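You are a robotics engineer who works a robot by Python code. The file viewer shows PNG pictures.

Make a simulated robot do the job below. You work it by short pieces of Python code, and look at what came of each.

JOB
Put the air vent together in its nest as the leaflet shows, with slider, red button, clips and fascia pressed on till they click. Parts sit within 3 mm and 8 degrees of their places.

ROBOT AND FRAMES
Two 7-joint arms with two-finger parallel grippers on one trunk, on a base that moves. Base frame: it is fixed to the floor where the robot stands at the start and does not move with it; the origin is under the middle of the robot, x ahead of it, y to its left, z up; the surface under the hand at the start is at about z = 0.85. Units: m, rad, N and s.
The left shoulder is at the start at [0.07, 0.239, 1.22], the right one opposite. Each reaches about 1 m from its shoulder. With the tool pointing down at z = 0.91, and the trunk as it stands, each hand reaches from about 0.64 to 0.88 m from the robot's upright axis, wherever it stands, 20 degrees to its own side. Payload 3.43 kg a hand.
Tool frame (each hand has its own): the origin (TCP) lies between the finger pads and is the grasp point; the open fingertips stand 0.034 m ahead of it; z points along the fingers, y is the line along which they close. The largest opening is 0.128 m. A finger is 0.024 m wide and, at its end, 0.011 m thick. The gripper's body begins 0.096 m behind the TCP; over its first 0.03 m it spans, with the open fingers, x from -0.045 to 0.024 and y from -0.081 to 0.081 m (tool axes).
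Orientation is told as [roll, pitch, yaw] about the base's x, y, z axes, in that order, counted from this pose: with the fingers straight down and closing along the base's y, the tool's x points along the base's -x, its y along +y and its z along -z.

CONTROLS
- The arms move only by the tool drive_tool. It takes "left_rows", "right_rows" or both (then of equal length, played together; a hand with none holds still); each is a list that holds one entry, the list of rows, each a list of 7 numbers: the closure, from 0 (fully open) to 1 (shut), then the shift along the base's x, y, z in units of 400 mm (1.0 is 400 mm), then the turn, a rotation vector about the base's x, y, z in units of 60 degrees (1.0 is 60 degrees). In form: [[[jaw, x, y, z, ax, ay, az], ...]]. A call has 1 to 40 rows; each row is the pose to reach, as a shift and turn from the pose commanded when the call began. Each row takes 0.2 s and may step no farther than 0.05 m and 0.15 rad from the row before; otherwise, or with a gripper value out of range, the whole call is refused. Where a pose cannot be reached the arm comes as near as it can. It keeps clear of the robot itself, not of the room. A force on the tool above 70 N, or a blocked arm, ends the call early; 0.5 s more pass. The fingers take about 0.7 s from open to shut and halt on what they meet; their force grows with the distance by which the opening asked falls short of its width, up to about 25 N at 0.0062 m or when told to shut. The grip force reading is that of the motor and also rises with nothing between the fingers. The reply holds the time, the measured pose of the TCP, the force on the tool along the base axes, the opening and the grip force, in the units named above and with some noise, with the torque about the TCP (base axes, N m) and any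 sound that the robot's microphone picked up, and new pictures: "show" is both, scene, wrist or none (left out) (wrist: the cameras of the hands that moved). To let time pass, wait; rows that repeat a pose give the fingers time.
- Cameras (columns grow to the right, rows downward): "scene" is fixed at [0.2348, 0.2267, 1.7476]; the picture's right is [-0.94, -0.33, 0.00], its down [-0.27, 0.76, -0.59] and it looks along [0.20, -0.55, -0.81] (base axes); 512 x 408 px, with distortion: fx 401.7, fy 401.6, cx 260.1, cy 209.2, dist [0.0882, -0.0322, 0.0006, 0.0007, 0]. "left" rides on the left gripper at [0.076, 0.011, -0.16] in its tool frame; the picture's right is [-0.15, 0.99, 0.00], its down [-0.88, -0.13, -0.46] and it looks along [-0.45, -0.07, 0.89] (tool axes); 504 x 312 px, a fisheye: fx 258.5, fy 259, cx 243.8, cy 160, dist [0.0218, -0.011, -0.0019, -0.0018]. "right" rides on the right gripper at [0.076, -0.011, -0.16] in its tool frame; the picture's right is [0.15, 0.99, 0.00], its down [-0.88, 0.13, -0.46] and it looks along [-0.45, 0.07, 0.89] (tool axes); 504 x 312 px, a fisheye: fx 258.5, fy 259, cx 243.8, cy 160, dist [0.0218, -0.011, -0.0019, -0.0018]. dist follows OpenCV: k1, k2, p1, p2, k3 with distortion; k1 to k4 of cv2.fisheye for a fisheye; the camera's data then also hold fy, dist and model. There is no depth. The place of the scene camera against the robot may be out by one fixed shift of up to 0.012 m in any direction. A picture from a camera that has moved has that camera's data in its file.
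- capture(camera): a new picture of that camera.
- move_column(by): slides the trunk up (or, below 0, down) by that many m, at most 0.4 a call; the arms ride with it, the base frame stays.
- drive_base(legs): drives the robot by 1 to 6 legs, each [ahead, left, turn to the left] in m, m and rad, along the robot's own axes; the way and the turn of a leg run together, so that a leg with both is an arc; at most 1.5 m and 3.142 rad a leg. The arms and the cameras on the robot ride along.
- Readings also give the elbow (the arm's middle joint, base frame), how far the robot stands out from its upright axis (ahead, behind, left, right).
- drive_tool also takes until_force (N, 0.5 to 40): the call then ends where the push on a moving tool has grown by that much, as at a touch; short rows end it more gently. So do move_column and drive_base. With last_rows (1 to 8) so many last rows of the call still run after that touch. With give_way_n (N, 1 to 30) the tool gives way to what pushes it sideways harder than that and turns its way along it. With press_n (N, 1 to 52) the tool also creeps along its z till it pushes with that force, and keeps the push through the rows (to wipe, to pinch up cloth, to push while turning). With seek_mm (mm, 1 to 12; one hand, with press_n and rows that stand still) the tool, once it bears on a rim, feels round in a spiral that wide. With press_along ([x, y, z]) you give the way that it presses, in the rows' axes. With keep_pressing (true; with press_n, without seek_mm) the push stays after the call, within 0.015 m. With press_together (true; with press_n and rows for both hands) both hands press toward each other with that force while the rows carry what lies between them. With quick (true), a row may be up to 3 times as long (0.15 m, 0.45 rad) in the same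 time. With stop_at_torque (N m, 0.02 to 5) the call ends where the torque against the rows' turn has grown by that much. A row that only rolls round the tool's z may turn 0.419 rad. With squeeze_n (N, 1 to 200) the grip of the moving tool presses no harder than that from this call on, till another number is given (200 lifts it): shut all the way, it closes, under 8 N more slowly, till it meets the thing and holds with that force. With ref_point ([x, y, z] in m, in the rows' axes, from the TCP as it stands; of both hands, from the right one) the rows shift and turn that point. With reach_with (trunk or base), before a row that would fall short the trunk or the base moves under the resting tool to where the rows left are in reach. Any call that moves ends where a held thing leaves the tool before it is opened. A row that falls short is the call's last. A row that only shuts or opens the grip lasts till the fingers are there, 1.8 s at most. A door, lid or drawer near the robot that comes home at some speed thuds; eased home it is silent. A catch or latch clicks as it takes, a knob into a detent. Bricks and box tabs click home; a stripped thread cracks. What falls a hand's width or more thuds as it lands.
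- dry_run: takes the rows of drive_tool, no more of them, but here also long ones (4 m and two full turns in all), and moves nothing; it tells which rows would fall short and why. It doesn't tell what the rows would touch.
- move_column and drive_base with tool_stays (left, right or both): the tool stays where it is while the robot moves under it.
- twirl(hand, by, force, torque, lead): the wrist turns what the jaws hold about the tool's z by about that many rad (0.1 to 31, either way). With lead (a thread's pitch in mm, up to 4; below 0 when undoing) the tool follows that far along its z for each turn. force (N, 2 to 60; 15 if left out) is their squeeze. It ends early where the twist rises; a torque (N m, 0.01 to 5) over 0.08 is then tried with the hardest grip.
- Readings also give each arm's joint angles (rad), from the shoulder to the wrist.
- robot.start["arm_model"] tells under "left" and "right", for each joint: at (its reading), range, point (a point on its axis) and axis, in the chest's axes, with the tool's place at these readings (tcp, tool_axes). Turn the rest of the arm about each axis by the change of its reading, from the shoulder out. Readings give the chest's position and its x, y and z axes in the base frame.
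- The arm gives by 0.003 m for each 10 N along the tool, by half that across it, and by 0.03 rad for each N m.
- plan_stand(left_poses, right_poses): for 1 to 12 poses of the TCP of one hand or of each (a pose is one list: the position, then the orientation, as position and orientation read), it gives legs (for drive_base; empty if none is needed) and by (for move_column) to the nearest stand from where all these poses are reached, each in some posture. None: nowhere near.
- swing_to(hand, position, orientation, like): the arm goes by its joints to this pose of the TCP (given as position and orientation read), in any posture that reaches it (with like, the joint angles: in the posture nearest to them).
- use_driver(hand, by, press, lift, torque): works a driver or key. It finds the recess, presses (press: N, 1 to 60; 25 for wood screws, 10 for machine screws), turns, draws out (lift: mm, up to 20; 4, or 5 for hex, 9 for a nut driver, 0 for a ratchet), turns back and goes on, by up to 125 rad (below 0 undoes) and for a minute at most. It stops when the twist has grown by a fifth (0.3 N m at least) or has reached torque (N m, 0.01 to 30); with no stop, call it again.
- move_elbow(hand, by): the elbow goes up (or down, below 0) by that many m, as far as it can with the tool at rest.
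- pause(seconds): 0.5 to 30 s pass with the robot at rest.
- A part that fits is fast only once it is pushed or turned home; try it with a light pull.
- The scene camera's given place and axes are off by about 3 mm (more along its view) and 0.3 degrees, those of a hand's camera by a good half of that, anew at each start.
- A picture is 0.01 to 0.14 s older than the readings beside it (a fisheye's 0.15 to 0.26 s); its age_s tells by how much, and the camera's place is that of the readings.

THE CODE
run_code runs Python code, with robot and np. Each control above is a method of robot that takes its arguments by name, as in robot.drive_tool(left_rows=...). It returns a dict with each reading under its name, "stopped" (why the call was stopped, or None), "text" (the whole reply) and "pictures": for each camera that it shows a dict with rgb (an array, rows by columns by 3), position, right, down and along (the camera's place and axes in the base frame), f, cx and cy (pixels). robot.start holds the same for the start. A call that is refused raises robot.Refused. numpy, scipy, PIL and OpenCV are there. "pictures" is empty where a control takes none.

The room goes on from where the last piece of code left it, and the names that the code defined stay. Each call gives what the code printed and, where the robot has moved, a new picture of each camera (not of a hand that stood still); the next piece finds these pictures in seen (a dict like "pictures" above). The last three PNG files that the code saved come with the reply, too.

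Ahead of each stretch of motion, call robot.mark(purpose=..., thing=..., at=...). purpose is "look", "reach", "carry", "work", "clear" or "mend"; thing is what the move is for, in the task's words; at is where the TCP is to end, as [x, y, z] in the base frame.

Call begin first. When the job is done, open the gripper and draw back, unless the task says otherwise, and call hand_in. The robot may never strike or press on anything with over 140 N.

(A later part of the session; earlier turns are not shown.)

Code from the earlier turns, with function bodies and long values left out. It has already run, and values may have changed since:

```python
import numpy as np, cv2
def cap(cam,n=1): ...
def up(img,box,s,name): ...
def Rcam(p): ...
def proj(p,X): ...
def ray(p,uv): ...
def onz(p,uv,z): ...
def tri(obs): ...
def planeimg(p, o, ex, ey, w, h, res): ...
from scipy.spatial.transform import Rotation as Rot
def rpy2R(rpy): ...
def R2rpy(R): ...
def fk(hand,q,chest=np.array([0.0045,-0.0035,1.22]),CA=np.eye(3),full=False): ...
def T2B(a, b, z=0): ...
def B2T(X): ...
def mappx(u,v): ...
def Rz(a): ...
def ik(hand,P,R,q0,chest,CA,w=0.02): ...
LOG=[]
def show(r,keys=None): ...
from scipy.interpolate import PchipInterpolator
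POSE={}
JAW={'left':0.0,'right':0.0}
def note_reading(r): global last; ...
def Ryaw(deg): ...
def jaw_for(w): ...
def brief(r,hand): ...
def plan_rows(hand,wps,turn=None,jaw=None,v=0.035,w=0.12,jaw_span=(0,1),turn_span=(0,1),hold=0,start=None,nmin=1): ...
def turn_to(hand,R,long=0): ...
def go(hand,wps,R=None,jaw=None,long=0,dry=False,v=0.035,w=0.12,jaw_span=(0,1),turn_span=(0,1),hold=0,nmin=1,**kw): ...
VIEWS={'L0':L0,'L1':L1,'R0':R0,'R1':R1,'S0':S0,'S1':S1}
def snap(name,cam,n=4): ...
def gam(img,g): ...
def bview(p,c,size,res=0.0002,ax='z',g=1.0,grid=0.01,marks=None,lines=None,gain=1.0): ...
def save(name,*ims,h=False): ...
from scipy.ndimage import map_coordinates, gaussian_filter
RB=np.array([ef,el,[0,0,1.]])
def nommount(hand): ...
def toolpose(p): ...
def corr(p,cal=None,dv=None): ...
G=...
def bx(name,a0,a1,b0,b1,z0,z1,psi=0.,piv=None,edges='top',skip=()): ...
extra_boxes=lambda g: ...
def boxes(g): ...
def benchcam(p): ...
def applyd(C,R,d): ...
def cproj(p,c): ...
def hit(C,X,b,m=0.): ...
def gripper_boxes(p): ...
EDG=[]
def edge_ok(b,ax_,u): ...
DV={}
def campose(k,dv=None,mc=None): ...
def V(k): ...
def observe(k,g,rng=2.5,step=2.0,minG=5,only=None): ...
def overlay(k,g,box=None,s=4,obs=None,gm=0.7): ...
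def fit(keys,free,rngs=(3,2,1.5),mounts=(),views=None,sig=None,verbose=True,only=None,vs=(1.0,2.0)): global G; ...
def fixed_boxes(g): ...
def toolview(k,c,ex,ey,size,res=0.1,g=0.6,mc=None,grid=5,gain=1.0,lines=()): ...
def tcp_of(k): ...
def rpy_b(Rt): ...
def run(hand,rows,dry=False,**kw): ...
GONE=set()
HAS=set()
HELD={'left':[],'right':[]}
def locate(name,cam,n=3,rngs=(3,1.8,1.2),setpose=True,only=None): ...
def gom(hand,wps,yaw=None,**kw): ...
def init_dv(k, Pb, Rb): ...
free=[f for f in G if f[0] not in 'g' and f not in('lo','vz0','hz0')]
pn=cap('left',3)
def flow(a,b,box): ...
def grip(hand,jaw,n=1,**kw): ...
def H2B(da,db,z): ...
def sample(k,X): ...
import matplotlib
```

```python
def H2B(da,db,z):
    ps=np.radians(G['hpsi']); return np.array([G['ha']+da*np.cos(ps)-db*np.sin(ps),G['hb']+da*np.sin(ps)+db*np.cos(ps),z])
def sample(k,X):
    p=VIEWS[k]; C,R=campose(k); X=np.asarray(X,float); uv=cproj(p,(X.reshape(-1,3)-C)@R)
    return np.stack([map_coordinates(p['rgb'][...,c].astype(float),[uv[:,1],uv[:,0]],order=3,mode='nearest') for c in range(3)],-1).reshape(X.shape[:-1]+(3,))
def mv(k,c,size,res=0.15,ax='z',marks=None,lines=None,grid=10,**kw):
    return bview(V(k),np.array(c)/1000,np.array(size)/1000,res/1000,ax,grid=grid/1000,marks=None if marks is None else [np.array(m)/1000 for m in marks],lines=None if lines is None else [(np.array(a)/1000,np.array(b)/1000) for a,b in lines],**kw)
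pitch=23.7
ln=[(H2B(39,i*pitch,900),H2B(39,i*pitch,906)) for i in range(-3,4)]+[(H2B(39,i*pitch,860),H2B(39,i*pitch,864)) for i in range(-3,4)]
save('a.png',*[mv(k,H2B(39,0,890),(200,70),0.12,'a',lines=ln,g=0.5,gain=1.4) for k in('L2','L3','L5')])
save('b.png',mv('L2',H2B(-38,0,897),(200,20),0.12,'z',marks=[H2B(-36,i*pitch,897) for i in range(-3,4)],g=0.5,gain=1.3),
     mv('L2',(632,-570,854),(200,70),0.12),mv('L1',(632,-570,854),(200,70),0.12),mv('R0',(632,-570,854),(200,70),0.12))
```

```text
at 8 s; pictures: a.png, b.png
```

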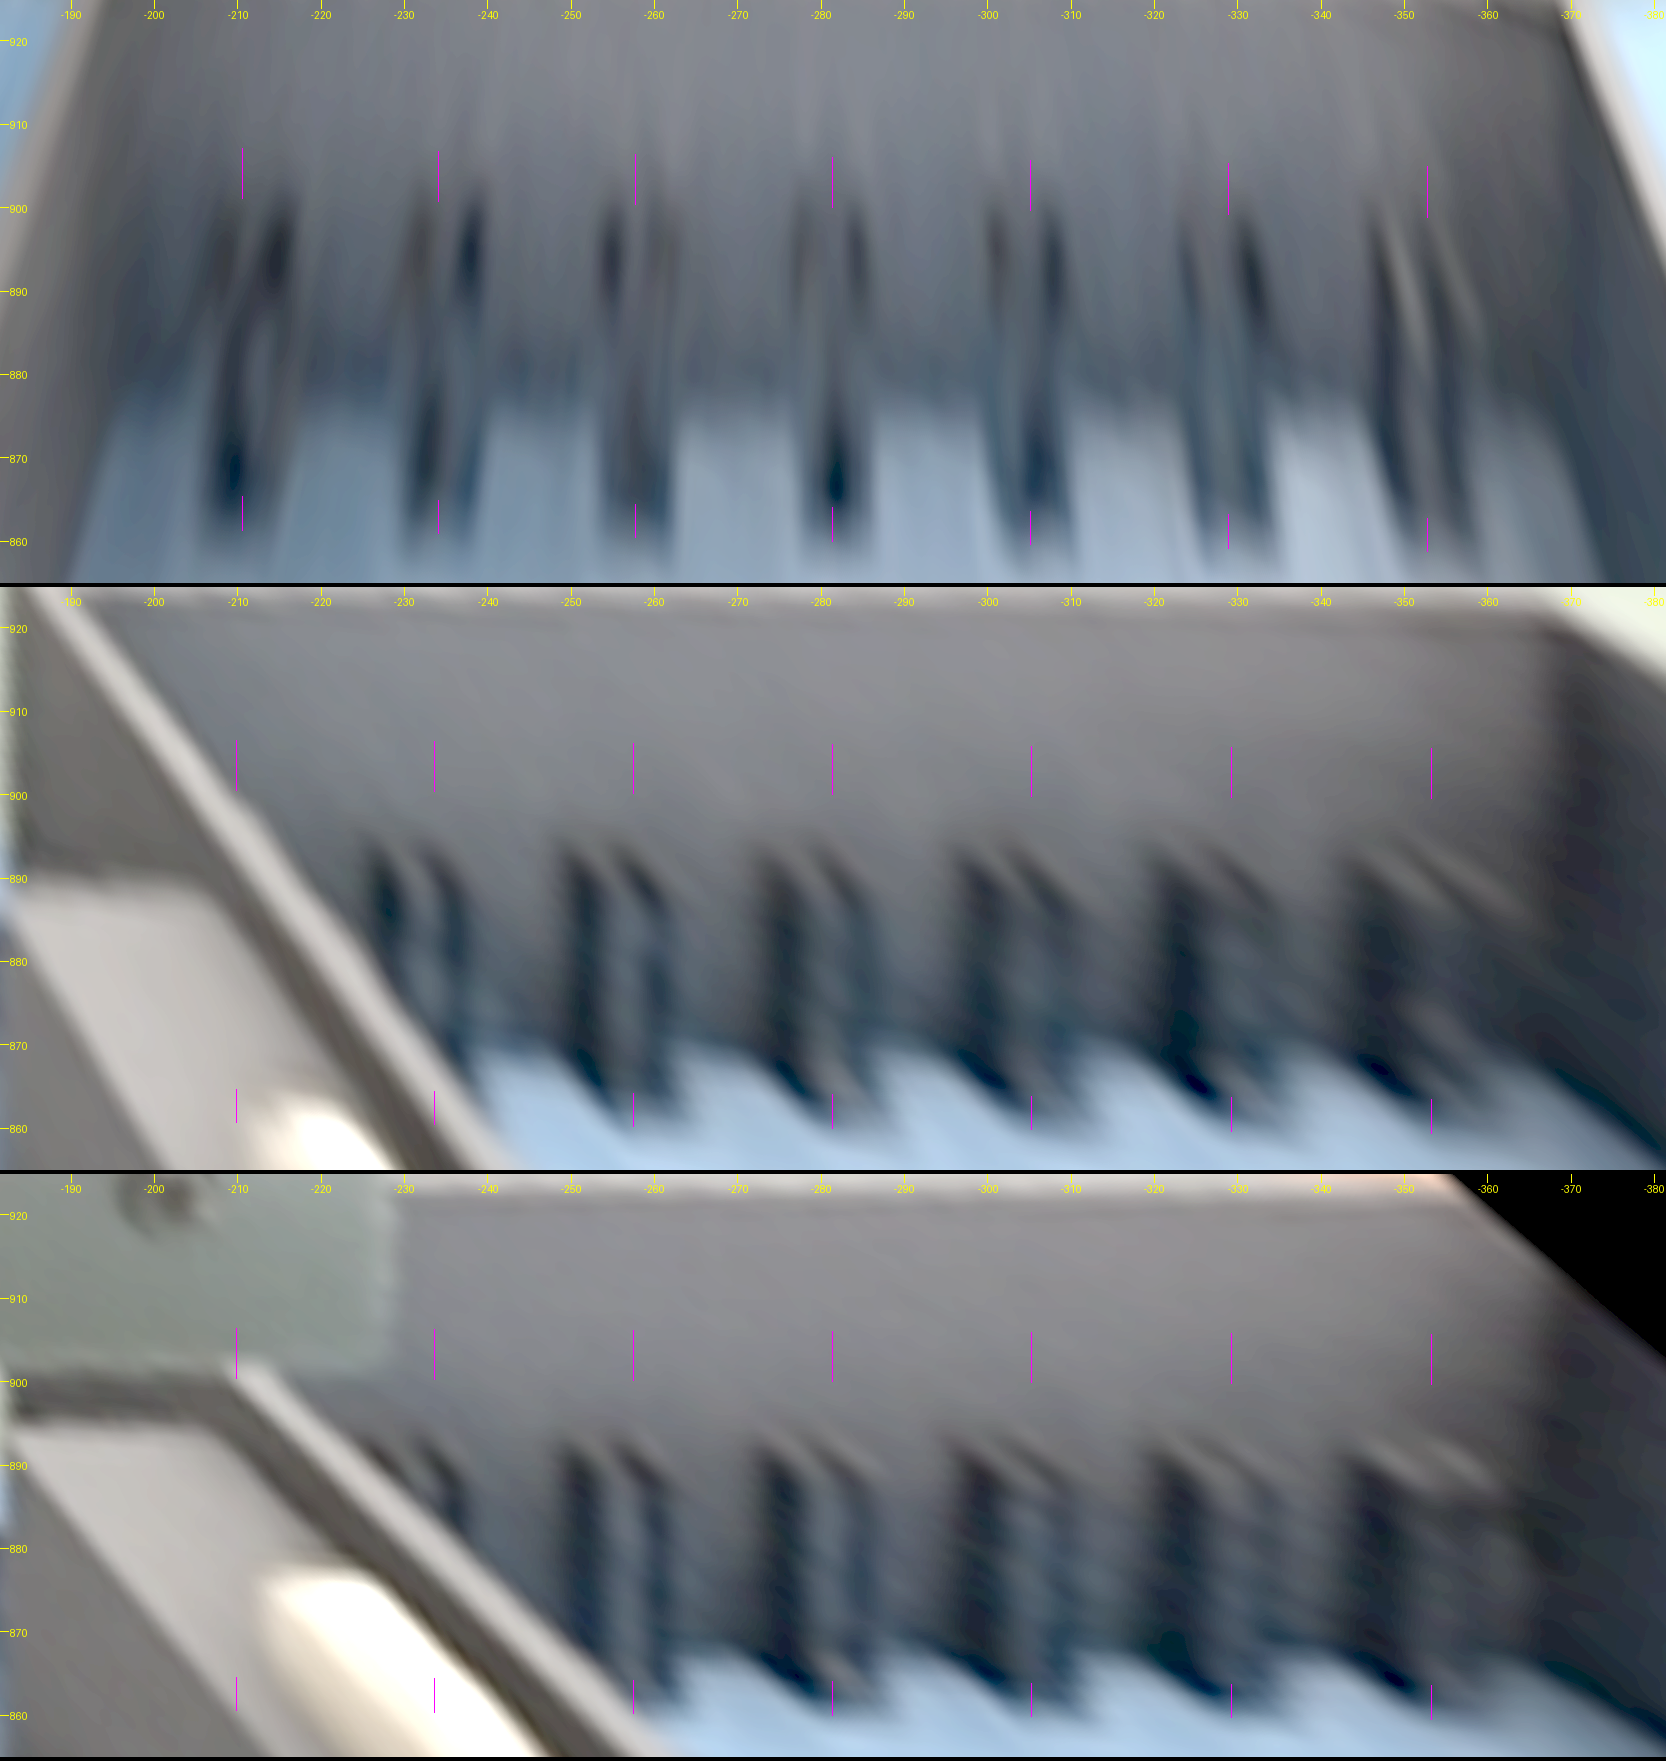

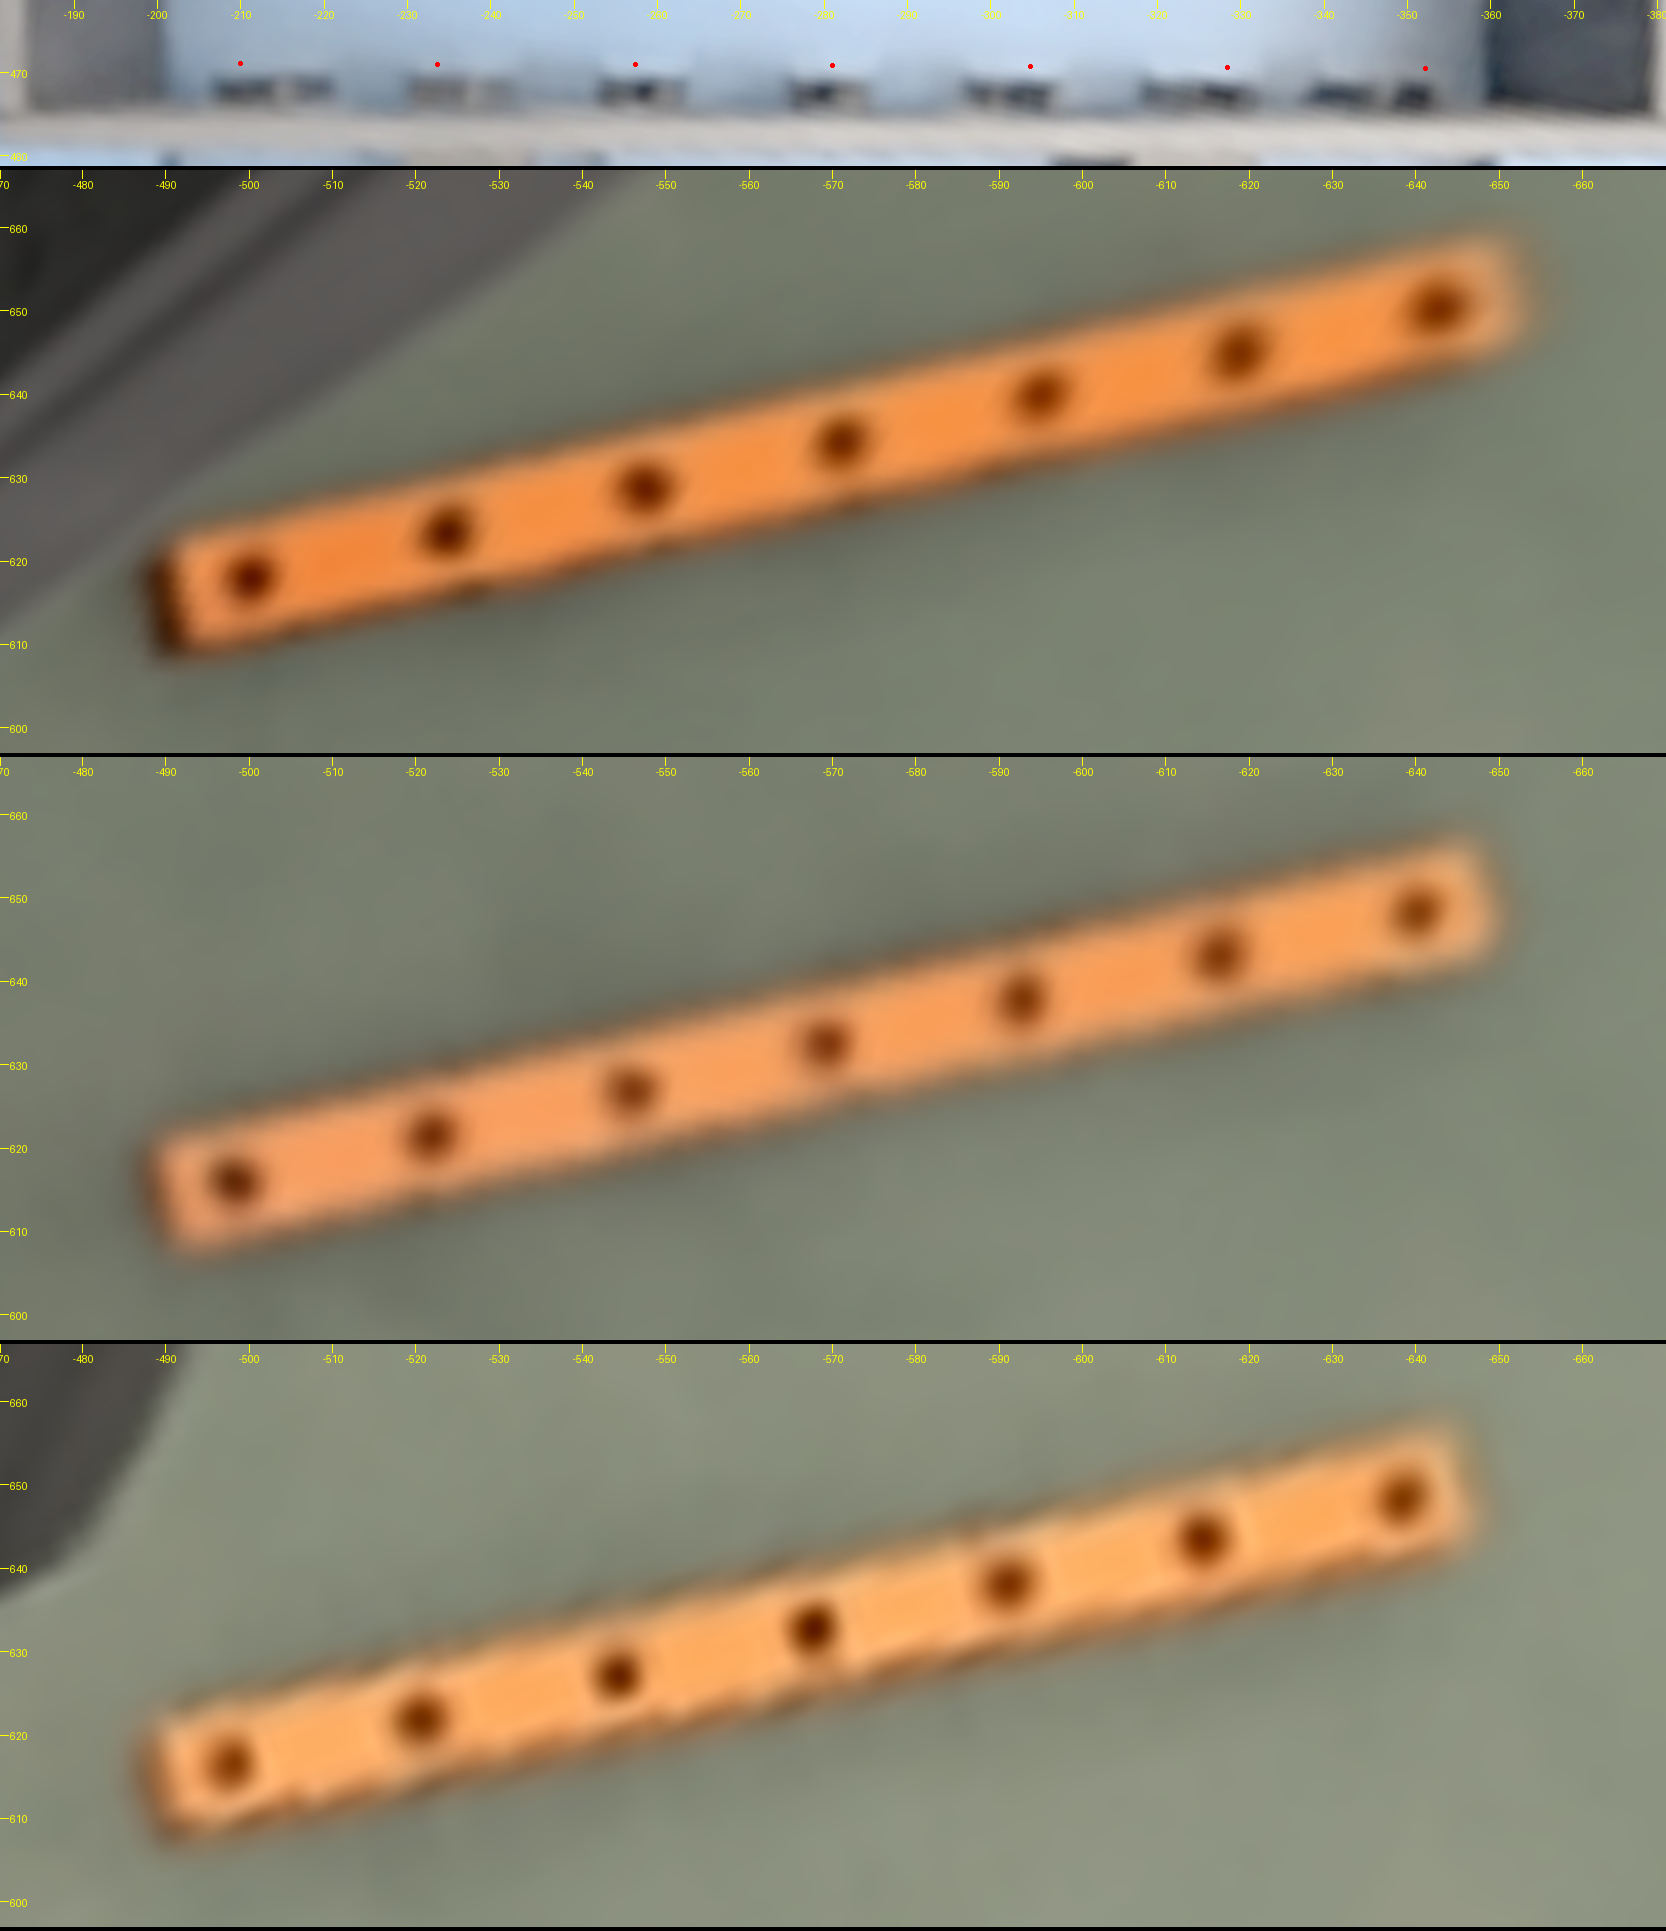

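```python
PITCH=23.85
def plan_rows(hand,wps,turn=None,jaw=None,v=0.035,w=0.12,jaw_span=(0,1),turn_span=(0,1),hold=0,start=None,nmin=1,ease=0.8):
    P0=POSE[hand][0] if start is None else start
    pts=np.array([P0]+[np.array(x,float) for x in wps])
    seg=np.maximum(np.linalg.norm(np.diff(pts,axis=0),axis=1),1e-6); s=np.r_[0,np.cumsum(seg)]
    f=PchipInterpolator(s/s[-1],pts,axis=0) if len(pts)>2 else (lambda u:P0+np.outer(u,pts[1]-P0))
    turn=np.zeros(3) if turn is None else np.array(turn,float)
    j0=JAW[hand]; j1=j0 if jaw is None else jaw
    for n in range(nmin,41-hold):
        x=np.arange(0,n+1)/n
        if n>2:
            xs=np.linspace(0,1,401); sp=np.minimum(1,np.minimum(0.3+0.7*xs/0.15,0.04+0.96*(1-xs)/0.35)); cu=np.r_[0,np.cumsum((sp[1:]+sp[:-1])/2)]
            u=np.interp(x,xs,cu/cu[-1])
        else: u=x
        X=f(u); tt=np.clip((u-turn_span[0])/(turn_span[1]-turn_span[0]),0,1)
        if np.linalg.norm(np.diff(X,axis=0),axis=1).max()<=min(v*1.25,0.049) and np.abs(np.diff(tt)).max()*np.linalg.norm(turn)<=min(w*1.25,0.148): break
    jj=j0+(j1-j0)*np.clip((u-jaw_span[0])/(jaw_span[1]-jaw_span[0]),0,1)
    rows=[[float(jj[i])]+list((X[i]-P0)/0.4)+list(turn*tt[i]/(np.pi/3)) for i in range(1,n+1)]
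    rows=[[float(c) for c in r_] for r_ in rows]
    return rows+[rows[-1]]*hold
def locate(name,cam,n=3,rngs=(2.5,1.6,1.2),setpose=True,only=None):
    p=snap(name,cam,n); p['gone']=tuple(GONE); p['has']=tuple(HAS); p['held']=list(HELD[cam]); p['dr']=POSE[cam]
    # start between the reckoned pose and the camera's own data
    init_dv(name,B2T(POSE[cam][0])*1000,RB@POSE[cam][1]); DV[name]=DV[name]*0.6
    fit([name],[],rngs=rngs,verbose=False,only=only,vs=(1.5,2.5))
    X,Rt=tcp_of(name); ob=observe(name,G,1.2,only=only)
    print(name,'TCP',X.round(2),'rpy',rpy_b(Rt).round(2),'| reckoned',(B2T(POSE[cam][0])*1000).round(2),rpy_b(RB@POSE[cam][1]).round(2),'n',len(ob['off']),'med',np.median(np.abs(ob['off'])).round(2))
    if setpose:
        dR=Rot.from_matrix(RB.T@Rt@POSE[cam][1].T).as_rotvec()
        POSE[cam]=(T2B(*(X/1000)),Rot.from_rotvec(dR*np.array([.5,.5,.8])).as_matrix()@POSE[cam][1])
    return p
tgt=H2B(-0.3,0,975)
robot.mark(purpose='carry',thing='first vane',at=list(T2B(*H2B(0,0,916))/1000))
gom('left',[(488.1,-49,930),(491,-72,972),(500,-160,992),(506,-255,986),tgt],yaw=G['hpsi'],hold=2,turn_span=(0.15,0.8))
locate('L6','left',n=4)
save('a.png',overlay('L6',G,(60,20,440,230),4.5))
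```

```text
t=10.8 left bench=[ 0.5075 -0.2811  0.9719] rp=[0. 0.] yaw=-0.38 F=[-1.1  0.1  0.5] M=[-0.03  0.    0.02] w=0.0019 g=25.0 stop=None
   > left_mean force: [-0.06, -0.14, -0.06]
   > right_mean force: [-0.03, -0.02, -0.27]
   > left joints allow a turn about the tool's z of: [1.571, -4.363]
L6 TCP [ 506.28 -282.42  974.16] rpy [ 0.33 -0.14 -0.4 ] | reckoned [ 506.5  -281.19  975.  ] [ 0.    0.   -0.26] n 938 med 0.17
at 11 s; pictures: scene, left, a.png
```

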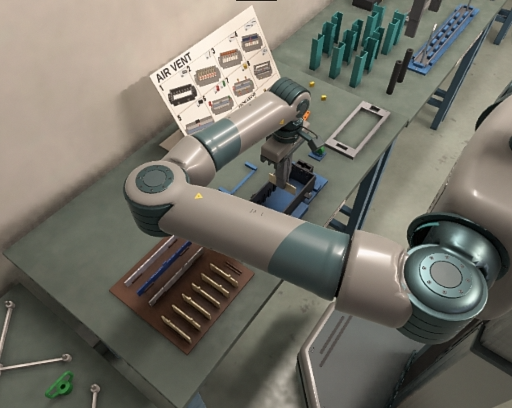

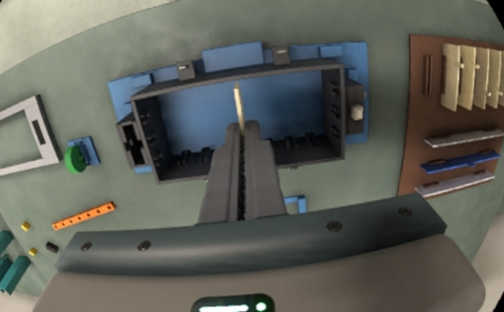

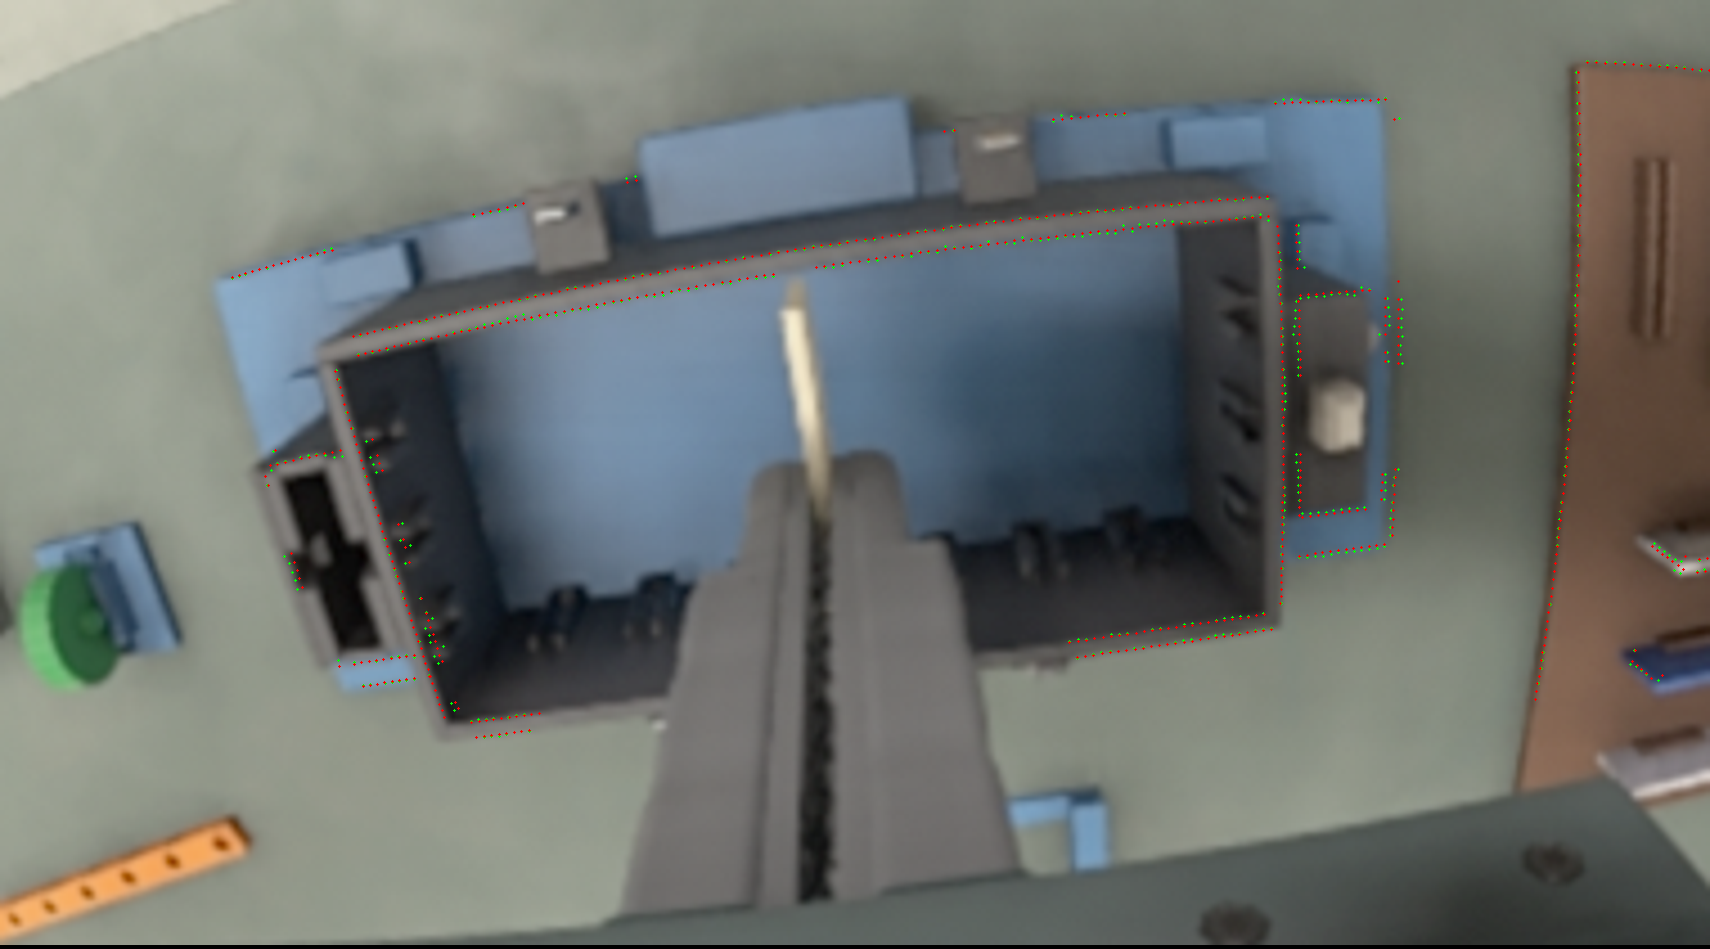

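```python
def samples(k,g,step=2.0,only=None):
    p=VIEWS[k]; C,R=campose(k); Bs=boxes(g); gone=p.get('gone',())
    pres=[not any(b['name']==n for n in gone) and (not b.get('need') or b['name'] in p.get('has',())) for b in Bs]
    H,W=p['rgb'].shape[:2]; I=[];U=[];T=[]
    for i,b in enumerate(Bs):
        if not pres[i] or (only and not only(b['name'])): continue
        for ax_,u in EDG:
            if not edge_ok(b,ax_,u): continue
            e=np.eye(3)[ax_]
            mid=b['c']+b['R']@(b['h']*u); dist=np.linalg.norm(mid-C)
            L=2*b['h'][ax_]*p['f']/dist
            if L<4: continue
            n=max(2,int(L/step)); mg=min(0.7,2*2.0/L)
            if b['edges'] in('longa','longb'): mg+=4/b['h'][ax_]
            for s in np.linspace(-1+mg,1-mg,n): I.append(i); U.append(u+s*e); T.append(b['R']@e)
    if not I: return None
    I=np.array(I);U=np.array(U);T=np.array(T)
    cs=np.array([b['c'] for b in Bs]);hs=np.array([b['h'] for b in Bs]);Rs=np.array([b['R'] for b in Bs])
    X=cs[I]+np.einsum('nij,nj->ni',Rs[I],hs[I]*U)
    c=(X-C)@R; uv=cproj(p,c); t=cproj(p,(X+T*0.5-C)@R)-uv; tl=np.linalg.norm(t,axis=1); t/=np.maximum(tl,1e-9)[:,None]; n=np.c_[-t[:,1],t[:,0]]
    ok=(c[:,2]>20)&(uv[:,0]>6)&(uv[:,0]<W-7)&(uv[:,1]>5)&(uv[:,1]<H-6)&(tl>0.25*0.5*p['f']/np.linalg.norm(c,axis=1))
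    if p['model']=='fisheye': ok&=np.arctan2(np.hypot(c[:,0],c[:,1]),c[:,2])<0.98
    for i,b in enumerate(Bs):
        if pres[i]:
            ok&=~(hit(C,X,b,-0.05))
            if b['edges'] is None: ok&=~hit(C,X,b,1.5)
    if p['cam']!='scene':
        for b in gripper_boxes(p): ok&=~hit(np.zeros(3),c*1.0,b,0)
    return I[ok],U[ok],uv[ok],n[ok],t[ok],X[ok]
def observe(k,g,rng=2.5,step=2.0,minG=5,only=None):
    S_=samples(k,g,step,only)
    if S_ is None or len(S_[0])==0: return None
    I,U,uv,n,t,X=S_; p=VIEWS[k]
    if 'spl' not in p:
        from scipy.ndimage import spline_filter
        p['spl']=[spline_filter(p['rgb'][...,ch].astype(np.float32),3,output=np.float32) for ch in range(3)]
    s=np.arange(-rng-1,rng+1.01,0.125); prof=0
    for dt in(-1,0,1):
        Q=uv[:,None,:]+s[None,:,None]*n[:,None,:]+dt*t[:,None,:]
        prof=prof+np.stack([map_coordinates(p['spl'][ch],[Q[...,1],Q[...,0]],order=3,mode='nearest',prefilter=False) for ch in range(3)],-1)/3
    gr=np.linalg.norm(prof[:,8:]-prof[:,:-8],axis=2); ss=s[4:-4]
    pk=np.zeros_like(gr,bool); pk[:,1:-1]=(gr[:,1:-1]>gr[:,:-2])&(gr[:,1:-1]>=gr[:,2:])
    pk&=(gr>0.3*gr.max(1,keepdims=True))&(gr>minG)&(np.abs(ss)<=rng)
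    sc=np.where(pk,gr*np.exp(-0.5*(ss/(0.5*rng))**2),0); j=sc.argmax(1); ar=np.arange(len(j)); good=sc[ar,j]>0
    j=np.clip(j,1,len(ss)-2); y0,y1,y2=gr[ar,j-1],gr[ar,j],gr[ar,j+1]
    off=ss[j]+0.125*0.5*(y0-y2)/np.minimum(y0-2*y1+y2,-1e-9)
    return dict(k=k,I=I[good],U=U[good],m=(uv+off[:,None]*n)[good],n=n[good],w=np.clip(y1/25,0.2,1)[good],off=off[good],tot=len(I))
def gradim(p):
    if 'gx' not in p:
        im=p['rgb'].astype(np.float32); p['gx']=cv2.Sobel(im,cv2.CV_32F,1,0,ksize=3)/8; p['gy']=cv2.Sobel(im,cv2.CV_32F,0,1,ksize=3)/8
    return p['gx'],p['gy']
def escore(p,uv,n):
    gx,gy=gradim(p); m=uv.astype(np.float32)[None]
    a=cv2.remap(gx,m[...,0],m[...,1],cv2.INTER_LINEAR)[0]; b=cv2.remap(gy,m[...,0],m[...,1],cv2.INTER_LINEAR)[0]
    return np.sqrt(np.minimum(np.linalg.norm(a*n[:,:1]+b*n[:,1:],axis=1),40)).mean()
def coarse(k,span=4,only=None):
    p=VIEWS[k]; I,U,uv,n,t,X=samples(k,G,3.0,only); C,R=campose(k); best=[]
    ax_=np.arange(-span,span+.1,1.0)
    for da in ax_:
        for db in ax_:
            for dz in ax_[::1]:
                d=np.array([da,db,dz]); best.append((escore(p,cproj(p,(X-C-d)@R),n),da,db,dz))
    best.sort(reverse=True); d=np.array(best[0][1:])
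    DV[k]=DV.get(k,np.zeros(6))+np.r_[R.T@d,0,0,0]
    return best[0]
def locate(name,cam,n=3,rngs=(1.6,1.3,1.2),setpose=True,only=None,redo=False):
    if not redo:
        p=snap(name,cam,n); p['gone']=tuple(GONE); p['has']=tuple(HAS); p['held']=list(HELD[cam]); p['dr']=POSE[cam]
    p=VIEWS[name]
    init_dv(name,B2T(p['dr'][0])*1000,RB@p['dr'][1]); DV[name]=DV[name]*0.5
    b=coarse(name,only=only)
    fit([name],[],rngs=rngs,verbose=False,only=only,vs=(1.5,2.5))
    X,Rt=tcp_of(name); ob=observe(name,G,1.2,only=only)
    print(name,'TCP',X.round(2),'rpy',rpy_b(Rt).round(2),'| reckoned',(B2T(p['dr'][0])*1000).round(2),rpy_b(RB@p['dr'][1]).round(2),'n',len(ob['off']),'/',ob['tot'],'med',np.median(np.abs(ob['off'])).round(2))
    if setpose:
        dR=Rot.from_matrix(RB.T@Rt@p['dr'][1].T).as_rotvec()
        POSE[cam]=(T2B(*(X/1000)),Rot.from_rotvec(dR*np.array([.5,.5,.8])).as_matrix()@p['dr'][1])
    return p
for k in('L4','L5','L6'): locate(k,'left',redo=True,setpose=False)
KEYS=['L0','L1','L2','L3','L4','L5','L6','R0','R1']
fit(KEYS,free,rngs=(1.4,1.2,1.2),mounts=('left','right'),sig=dict(hw=0.3),vs=(1.5,2.0))
for k in KEYS:
    X,Rt=tcp_of(k); print(k,X.round(2),rpy_b(Rt).round(2),(B2T(toolpose(VIEWS[k])[0])*1000).round(1))
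save('a.png',overlay('L6',G,(60,20,504,230),4))
```

```text
L4 TCP [488.31 -49.21 908.16] rpy [ 0.28  0.07 -0.46] | reckoned [488.4  -48.61 904.  ] [ 0.    0.   -0.31] n 1122 / 1195 med 0.18
L5 TCP [488.1  -48.96 904.12] rpy [ 0.5  -0.15 -0.43] | reckoned [488.6 -48.8 904.5] [ 0.    0.   -0.35] n 1089 / 1156 med 0.17
L6 TCP [ 506.32 -278.56  974.15] rpy [ 0.29 -0.12 -0.43] | reckoned [ 506.5  -281.19  975.  ] [ 0.    0.   -0.26] n 1104 / 1127 med 0.14
psi=-0.20(0.09) tpsi=-0.29(0.09) hpsi=-0.26(0.09) ta0=438.70(0.83) ta1=688.53(0.94) tb0=-74.02(0.81) tb1=167.56(1.03) tz=852.69(1.06) vL=82.09(0.18) vT=3.22(0.04) vz=885.81(1.03) sL=175.82(0.64) sT=4.02(0.08) sz=879.45(1.07) na=506.77(0.82) nb=-281.84(0.84) nA=118.80(0.28) nB=292.11(0.57) nz=859.71(1.04) ha=506.82(0.80) hb=-281.52(0.83) hA=91.15(0.19) hB=186.68(0.37) hw=3.83(0.04) hz=920.19(0.99) lA=47.58(0.20) lB=22.74(0.12) lz=912.26(1.00) rA=47.30(0.27) rB=22.60(0.22) rz=920.10(1.03) ua0=635.10(0.89) ua1=676.89(1.01) ub=-282.55(0.87) uB=129.91(0.41) uw=9.68(0.21) uz=858.27(1.12) uw2=7.11(0.19) va0=488.31(0.80) vb0=-48.96(0.81) va1=488.40(0.80) vb1=-17.01(0.82) va2=488.46(0.81) vb2=14.89(0.84) va3=488.78(0.83) vb3=46.74(0.86) va4=488.89(0.84) vb4=78.68(0.89) va5=488.97(0.86) vb5=110.56(0.93) va6=489.20(0.88) vb6=142.33(0.97) sa0=578.04(0.85) sb0=45.68(0.95) sa1=617.89(0.87) sb1=45.42(0.98) sa2=657.47(0.91) sb2=45.45(1.10)
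left [-1.75 -0.23 -0.93 -0.42  0.04  0.93]
right [ 0.7   0.92  0.44 -0.55  0.85 -0.63]
L0 1110 med|e| 0.19 [-0.4  -0.02  1.29  1.21  2.56  1.4 ]
L1 836 med|e| 0.16 [-2.71  0.78  0.55  1.11  0.75  1.21]
L2 1546 med|e| 0.15 [ 0.16 -0.13  2.18 -1.6  -0.12 -1.19]
L3 1223 med|e| 0.11 [-0.63 -1.82 -0.87 -1.69 -2.72 -0.9 ]
L4 1131 med|e| 0.12 [-0.18  1.08 -2.78 -0.04 -0.6  -0.01]
L5 1090 med|e| 0.12 [-0.06  0.26 -0.15  0.31 -2.08 -2.02]
L6 1105 med|e| 0.13 [ 2.07 -0.38 -1.14  0.44  2.23  2.1 ]
R0 840 med|e| 0.19 [ 0.38  1.23  0.45  1.06  0.57 -1.02]
R1 643 med|e| 0.21 [ 0.33 -0.31 -0.02 -1.41 -0.02  0.62]
L0 [ 585.87   74.45 1146.03] [ 0.28  0.09 17.15] [ 587.3   75.7 1144.7]
L1 [ 624.79 -379.53 1146.63] [0.07 0.14 0.04] [ 626.5 -376.1 1144.3]
L2 [ 547.51 -282.59 1000.81] [ 0.01 -0.04  0.1 ] [ 548.5 -281.8 1000.1]
L3 [484.42 -49.3  957.22] [-0.11  0.01  0.06] [488.4 -47.7 954.6]
L4 [488.14 -49.13 907.93] [ 0.21  0.12 -0.45] [490.6 -48.1 902.4]
L5 [487.91 -48.81 903.89] [ 0.4  -0.12 -0.42] [490.  -47.6 901.1]
L6 [ 506.29 -278.85  974.03] [ 0.25 -0.06 -0.41] [ 508.9 -280.7  970.7]
R0 [ 499.   -334.28 1213.39] [ 0.16  0.06 17.13] [ 500.1 -334.6 1211.7]
R1 [ 420.43 -743.81 1215.2 ] [0.03 0.03 0.01] [ 422.6 -744.1 1213.7]
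at 11 s; pictures: a.png
```

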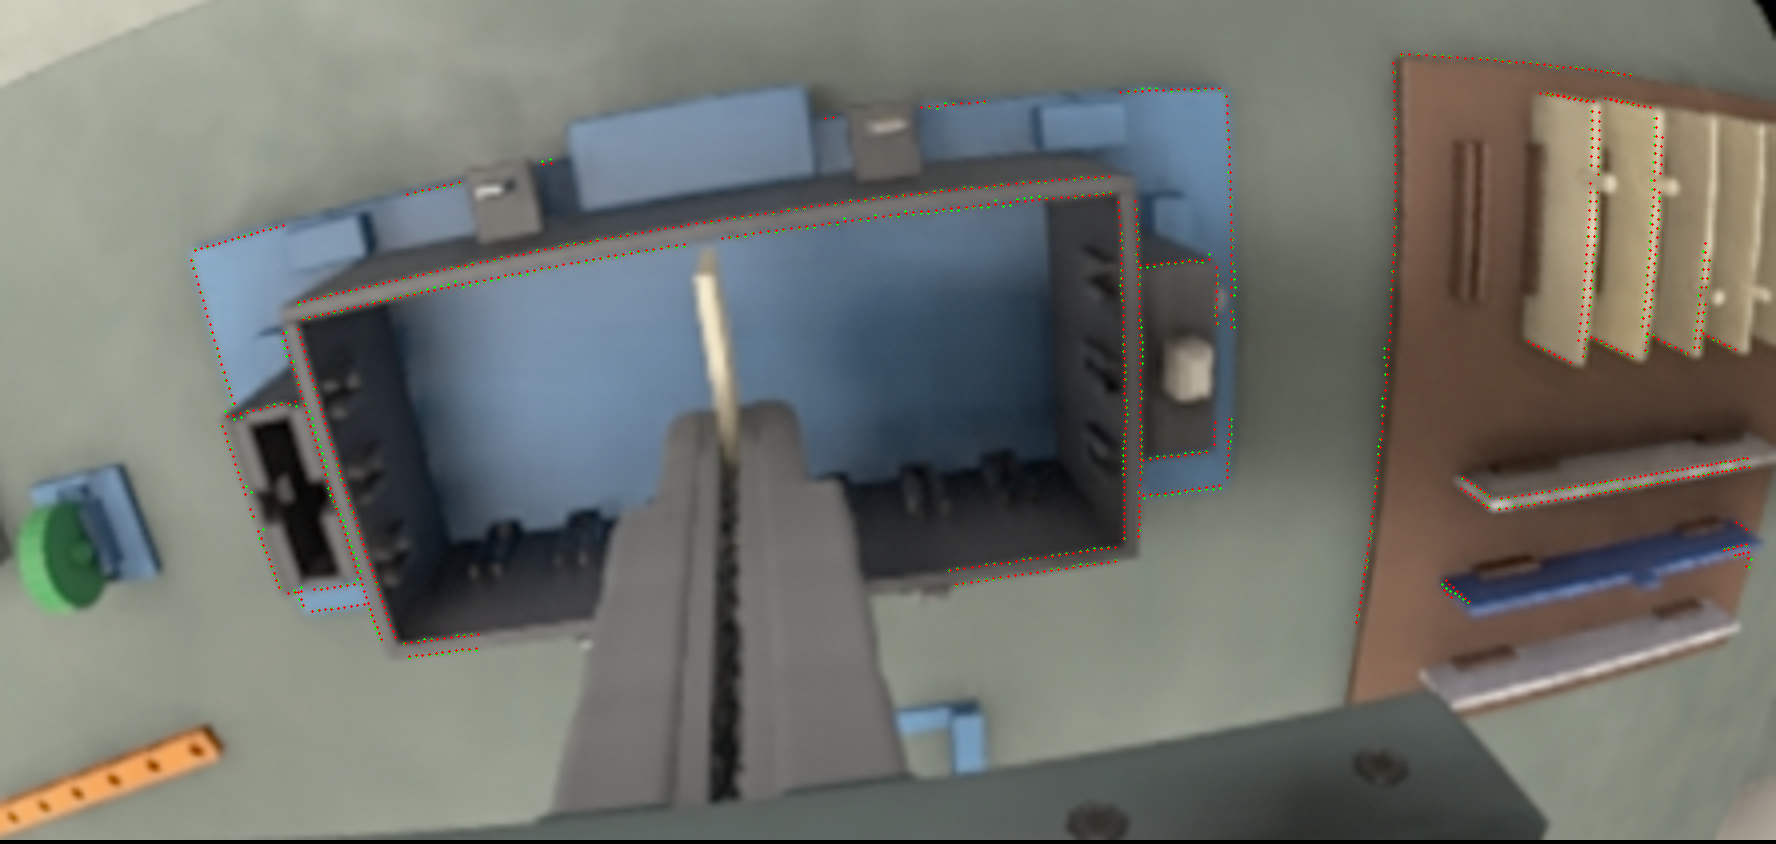

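```python
def wait(s=0.5):
    old=dict(POSE); r=robot.pause(seconds=s); note_reading(r); POSE.update(old); return r
POSE['left']=VIEWS['L6']['dr']
r=wait(0.5); brief(r,'left')
locate('L7','left',n=4,setpose=False)
print(flow(VIEWS['L6']['rgb'],VIEWS['L7']['rgb'],(110,40,210,180)),flow(VIEWS['L6']['rgb'],VIEWS['L7']['rgb'],(290,40,380,160)))
save('a.png',*[toolview(k,(25,0,18),(0,1,0),(-1,0,0),(30,50),0.06,g=0.8,grid=2) for k in('L5','L7')],h=True)
```

```text
t=11.3 left bench=[ 0.5074 -0.2812  0.972 ] rp=[-0.002  0.   ] yaw=-0.38 F=[-0.2  1.   0. ] M=[ 0.02 -0.    0.01] w=0.0019 g=25.1 stop=None
   > left_mean force: [0.0, 0.25, 0.12]
   > right_mean force: [-0.21, 0.03, -0.07]
L7 TCP [ 506.19 -279.85  973.45] rpy [-0.07 -0.26 -0.39] | reckoned [ 506.5  -281.19  975.  ] [ 0.    0.   -0.26] n 1082 / 1109 med 0.14
[ 1.16 -0.42] [1.71 0.  ]
at 11 s; pictures: scene, a.png
```

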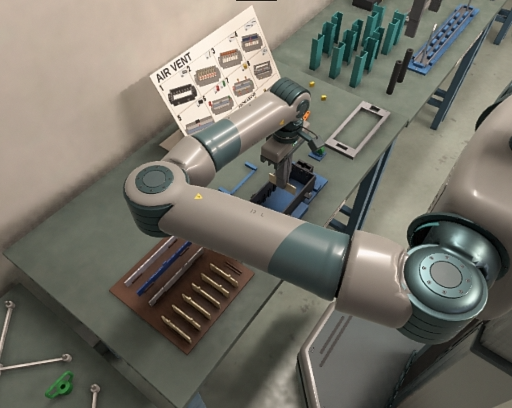

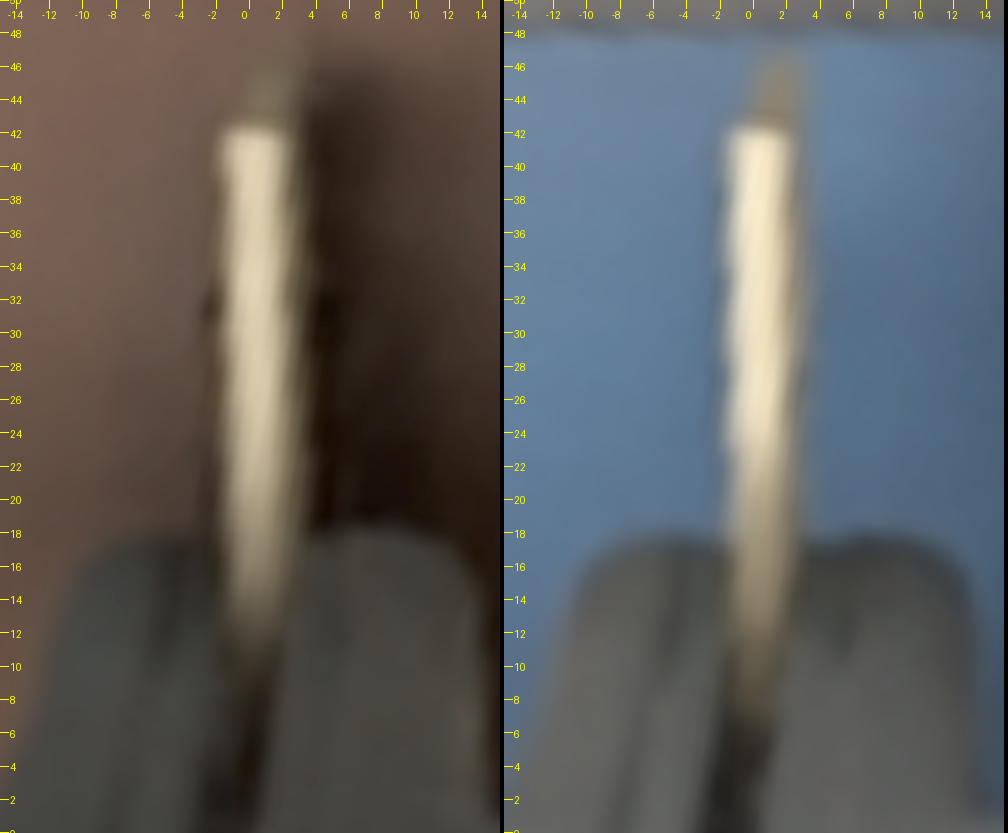

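```python
def edge1d(k,P0,d,rng=3,lat=None,sign=None):
    """strongest edge along P0+s*d (mm); lat: list of offset vectors to average"""
    s=np.arange(-rng-.6,rng+.61,0.05); lat=[np.zeros(3)] if lat is None else lat
    pr=np.mean([sample(k,np.array(P0)+o_+s[:,None]*np.array(d)) for o_ in lat],0)
    g=pr[12:]-pr[:-12]; ss=s[6:-6]
    m=np.linalg.norm(g,axis=1) if sign is None else sign*g.sum(1)
    j=m.argmax(); return ss[j],m[j]
def held_vane(k,dz,verbose=True):
    X,Rt=tcp_of(k); ex,ey,ez=Rt.T; top=X+ez*dz
    ys=[]
    for x in (24,28,32,36,39):
        s=np.arange(-3,3.01,0.1); pr=np.mean([sample(k,top+ex*(x+dx)+s[:,None]*ey) for dx in(-1.5,0,1.5)],0); pr=pr[:,0]+pr[:,1]
        lo=pr.min(); w_=np.clip(pr-(lo+0.7*(pr.max()-lo)),0,None); ys.append((w_*s).sum()/w_.sum())
    y=np.mean(ys)
    e,m=edge1d(k,top+ex*41+ey*y,ex,3,[ey*t for t in(-.6,0,.6)],sign=-1)
    xc=41+e-G['vL']/2
    cen=top+ex*xc+ey*y
    if verbose: print(k,'vane in hand: x %.2f y %.2f'%(xc,y),np.round(ys,2),'top centre',cen.round(2),'bottom centre',(cen+30*ez).round(2))
    return xc,y,cen+30*ez
KEYS.append('L7')
DZ=tcp_of('L5')[0][2]-G['vz']; print(DZ)
held_vane('L5',DZ); held_vane('L7',DZ)
print(G['va0'],G['vb0'],H2B(0,0,0))
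# check end of neighbours in L5 with the same measure
for i in (1,2,3):
    P_=np.array([G[f'va{i}']-41,G[f'vb{i}']+0.2,G['vz']]); print(i,edge1d('L5',P_,(-1,0,0),3,[np.array([0,t,0]) for t in(-.6,0,.6)],sign=-1), edge1d('L5',P_+[82,-0.4,0],(1,0,0),3,[np.array([0,t,0]) for t in(-.6,0,.6)],sign=-1))
for db in(-60,-30,30,60):
    print(db,edge1d('L7',H2B(-42,db,G['hz']),(1,0,0),2,[np.array([0,t,0]) for t in(-3,0,3)]),edge1d('L7',H2B(42,db*1.2,G['hz']),(1,0,0),2,[np.array([0,t,0]) for t in(-3,0,3)]))
```

```text
18.078795814951377
L5 vane in hand: x 0.05 y -0.37 [-0.3  -0.31 -0.41 -0.4  -0.45] top centre [487.9  -49.06 885.8 ] bottom centre [487.96 -48.85 855.81]
L7 vane in hand: x 0.05 y -0.46 [-0.47 -0.41 -0.47 -0.51 -0.43] top centre [ 506.22 -280.33  955.37] bottom centre [ 506.35 -280.37  925.37]
488.3074752821936 -48.96336593335602 [ 506.82418444 -281.52228532    0.        ]
1 (np.float64(-1.2878587085651816e-14), np.float64(89.9409594329168)) (np.float64(0.1499999999999866), np.float64(113.80645303445641))
2 (np.float64(0.09999999999998677), np.float64(152.13611259662522)) (np.float64(0.3999999999999857), np.float64(51.73401938367433))
3 (np.float64(0.3499999999999859), np.float64(133.10562982027085)) (np.float64(0.1999999999999864), np.float64(46.94136291117924))
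-60 (np.float64(-0.1500000000000088), np.float64(26.437395642025244)) (np.float64(-0.4000000000000079), np.float64(28.84941037209228))
-30 (np.float64(0.34999999999998943), np.float64(19.476422319104064)) (np.float64(-1.4000000000000044), np.float64(3.533751305297229))
30 (np.float64(-0.4500000000000077), np.float64(9.412137123059999)) (np.float64(-0.20000000000000862), np.float64(19.2982770992002))
60 (np.float64(0.6499999999999884), np.float64(6.944061618066883)) (np.float64(2.2999999999999825), np.float64(12.004462732239126))
at 11 s; pictures: none, as the robot has not moved
```

```python
def rows_abs(hand,pts,R=None,jaws=None,nturn=1):
    P0,R0_=POSE[hand]; tv=np.zeros(3) if R is None else Rot.from_matrix(R@R0_.T).as_rotvec()
    rows=[]
    for i,x in enumerate(pts):
        j=JAW[hand] if jaws is None else jaws[i]
        rows.append([float(j)]+[float(c) for c in (T2B(*x)/1000-P0)/0.4]+[float(c) for c in tv*min(1,(i+1)/nturn)/(np.pi/3)])
    return rows
def zsteps(z0,z1,slow,fast=5.,sl=2.):
    zs=[]; z=z0
    while z>z1+1e-6:
        st_=fast
        for a,b in slow:
            if z-fast<a and z>b: st_=max(sl,z-a) if z>a else sl
        z=max(z1,z-min(st_,fast)); zs.append(z)
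    return zs
locate('L7','left',redo=True)
X=B2T(POSE['left'][0])*1000
xy=H2B(0,0,0)[:2]+[0.05,0.25]
zs=zsteps(X[2]-1,911,[(971,966),(943,937),(920,900)])
pts=[(xy[0],xy[1],X[2]-1)]+[(xy[0],xy[1],z) for z in zs]; print(len(pts),np.round(zs))
r=run('left',rows_abs('left',pts,Ryaw(G['hpsi'])),until_force=3)
locate('L8','left',n=3,setpose=False)
save('a.png',overlay('L8',G,(60,20,440,230),4.5))
```

```text
L7 TCP [ 506.19 -279.85  973.45] rpy [-0.07 -0.26 -0.39] | reckoned [ 506.5  -281.19  975.  ] [ 0.    0.   -0.26] n 1082 / 1109 med 0.14
22 [970. 968. 966. 964. 959. 954. 949. 944. 942. 940. 938. 936. 931. 926.
 921. 919. 917. 915. 913. 911. 911.]
t=16.7 left bench=[ 0.5088 -0.2826  0.9103] rp=[-0.002  0.001] yaw=-0.38 F=[-0.2  0.3  2. ] M=[ 0.03  0.11 -0.01] w=0.0019 g=25.2 stop=None
   > left joints allow a turn about the tool's z of: [1.571, -4.538]
L8 TCP [ 506.82 -281.56  911.87] rpy [-0.07 -0.43 -0.43] | reckoned [ 506.87 -281.27  911.  ] [ 0.    0.   -0.26] n 860 / 889 med 0.18
at 17 s; pictures: scene, left, a.png
```

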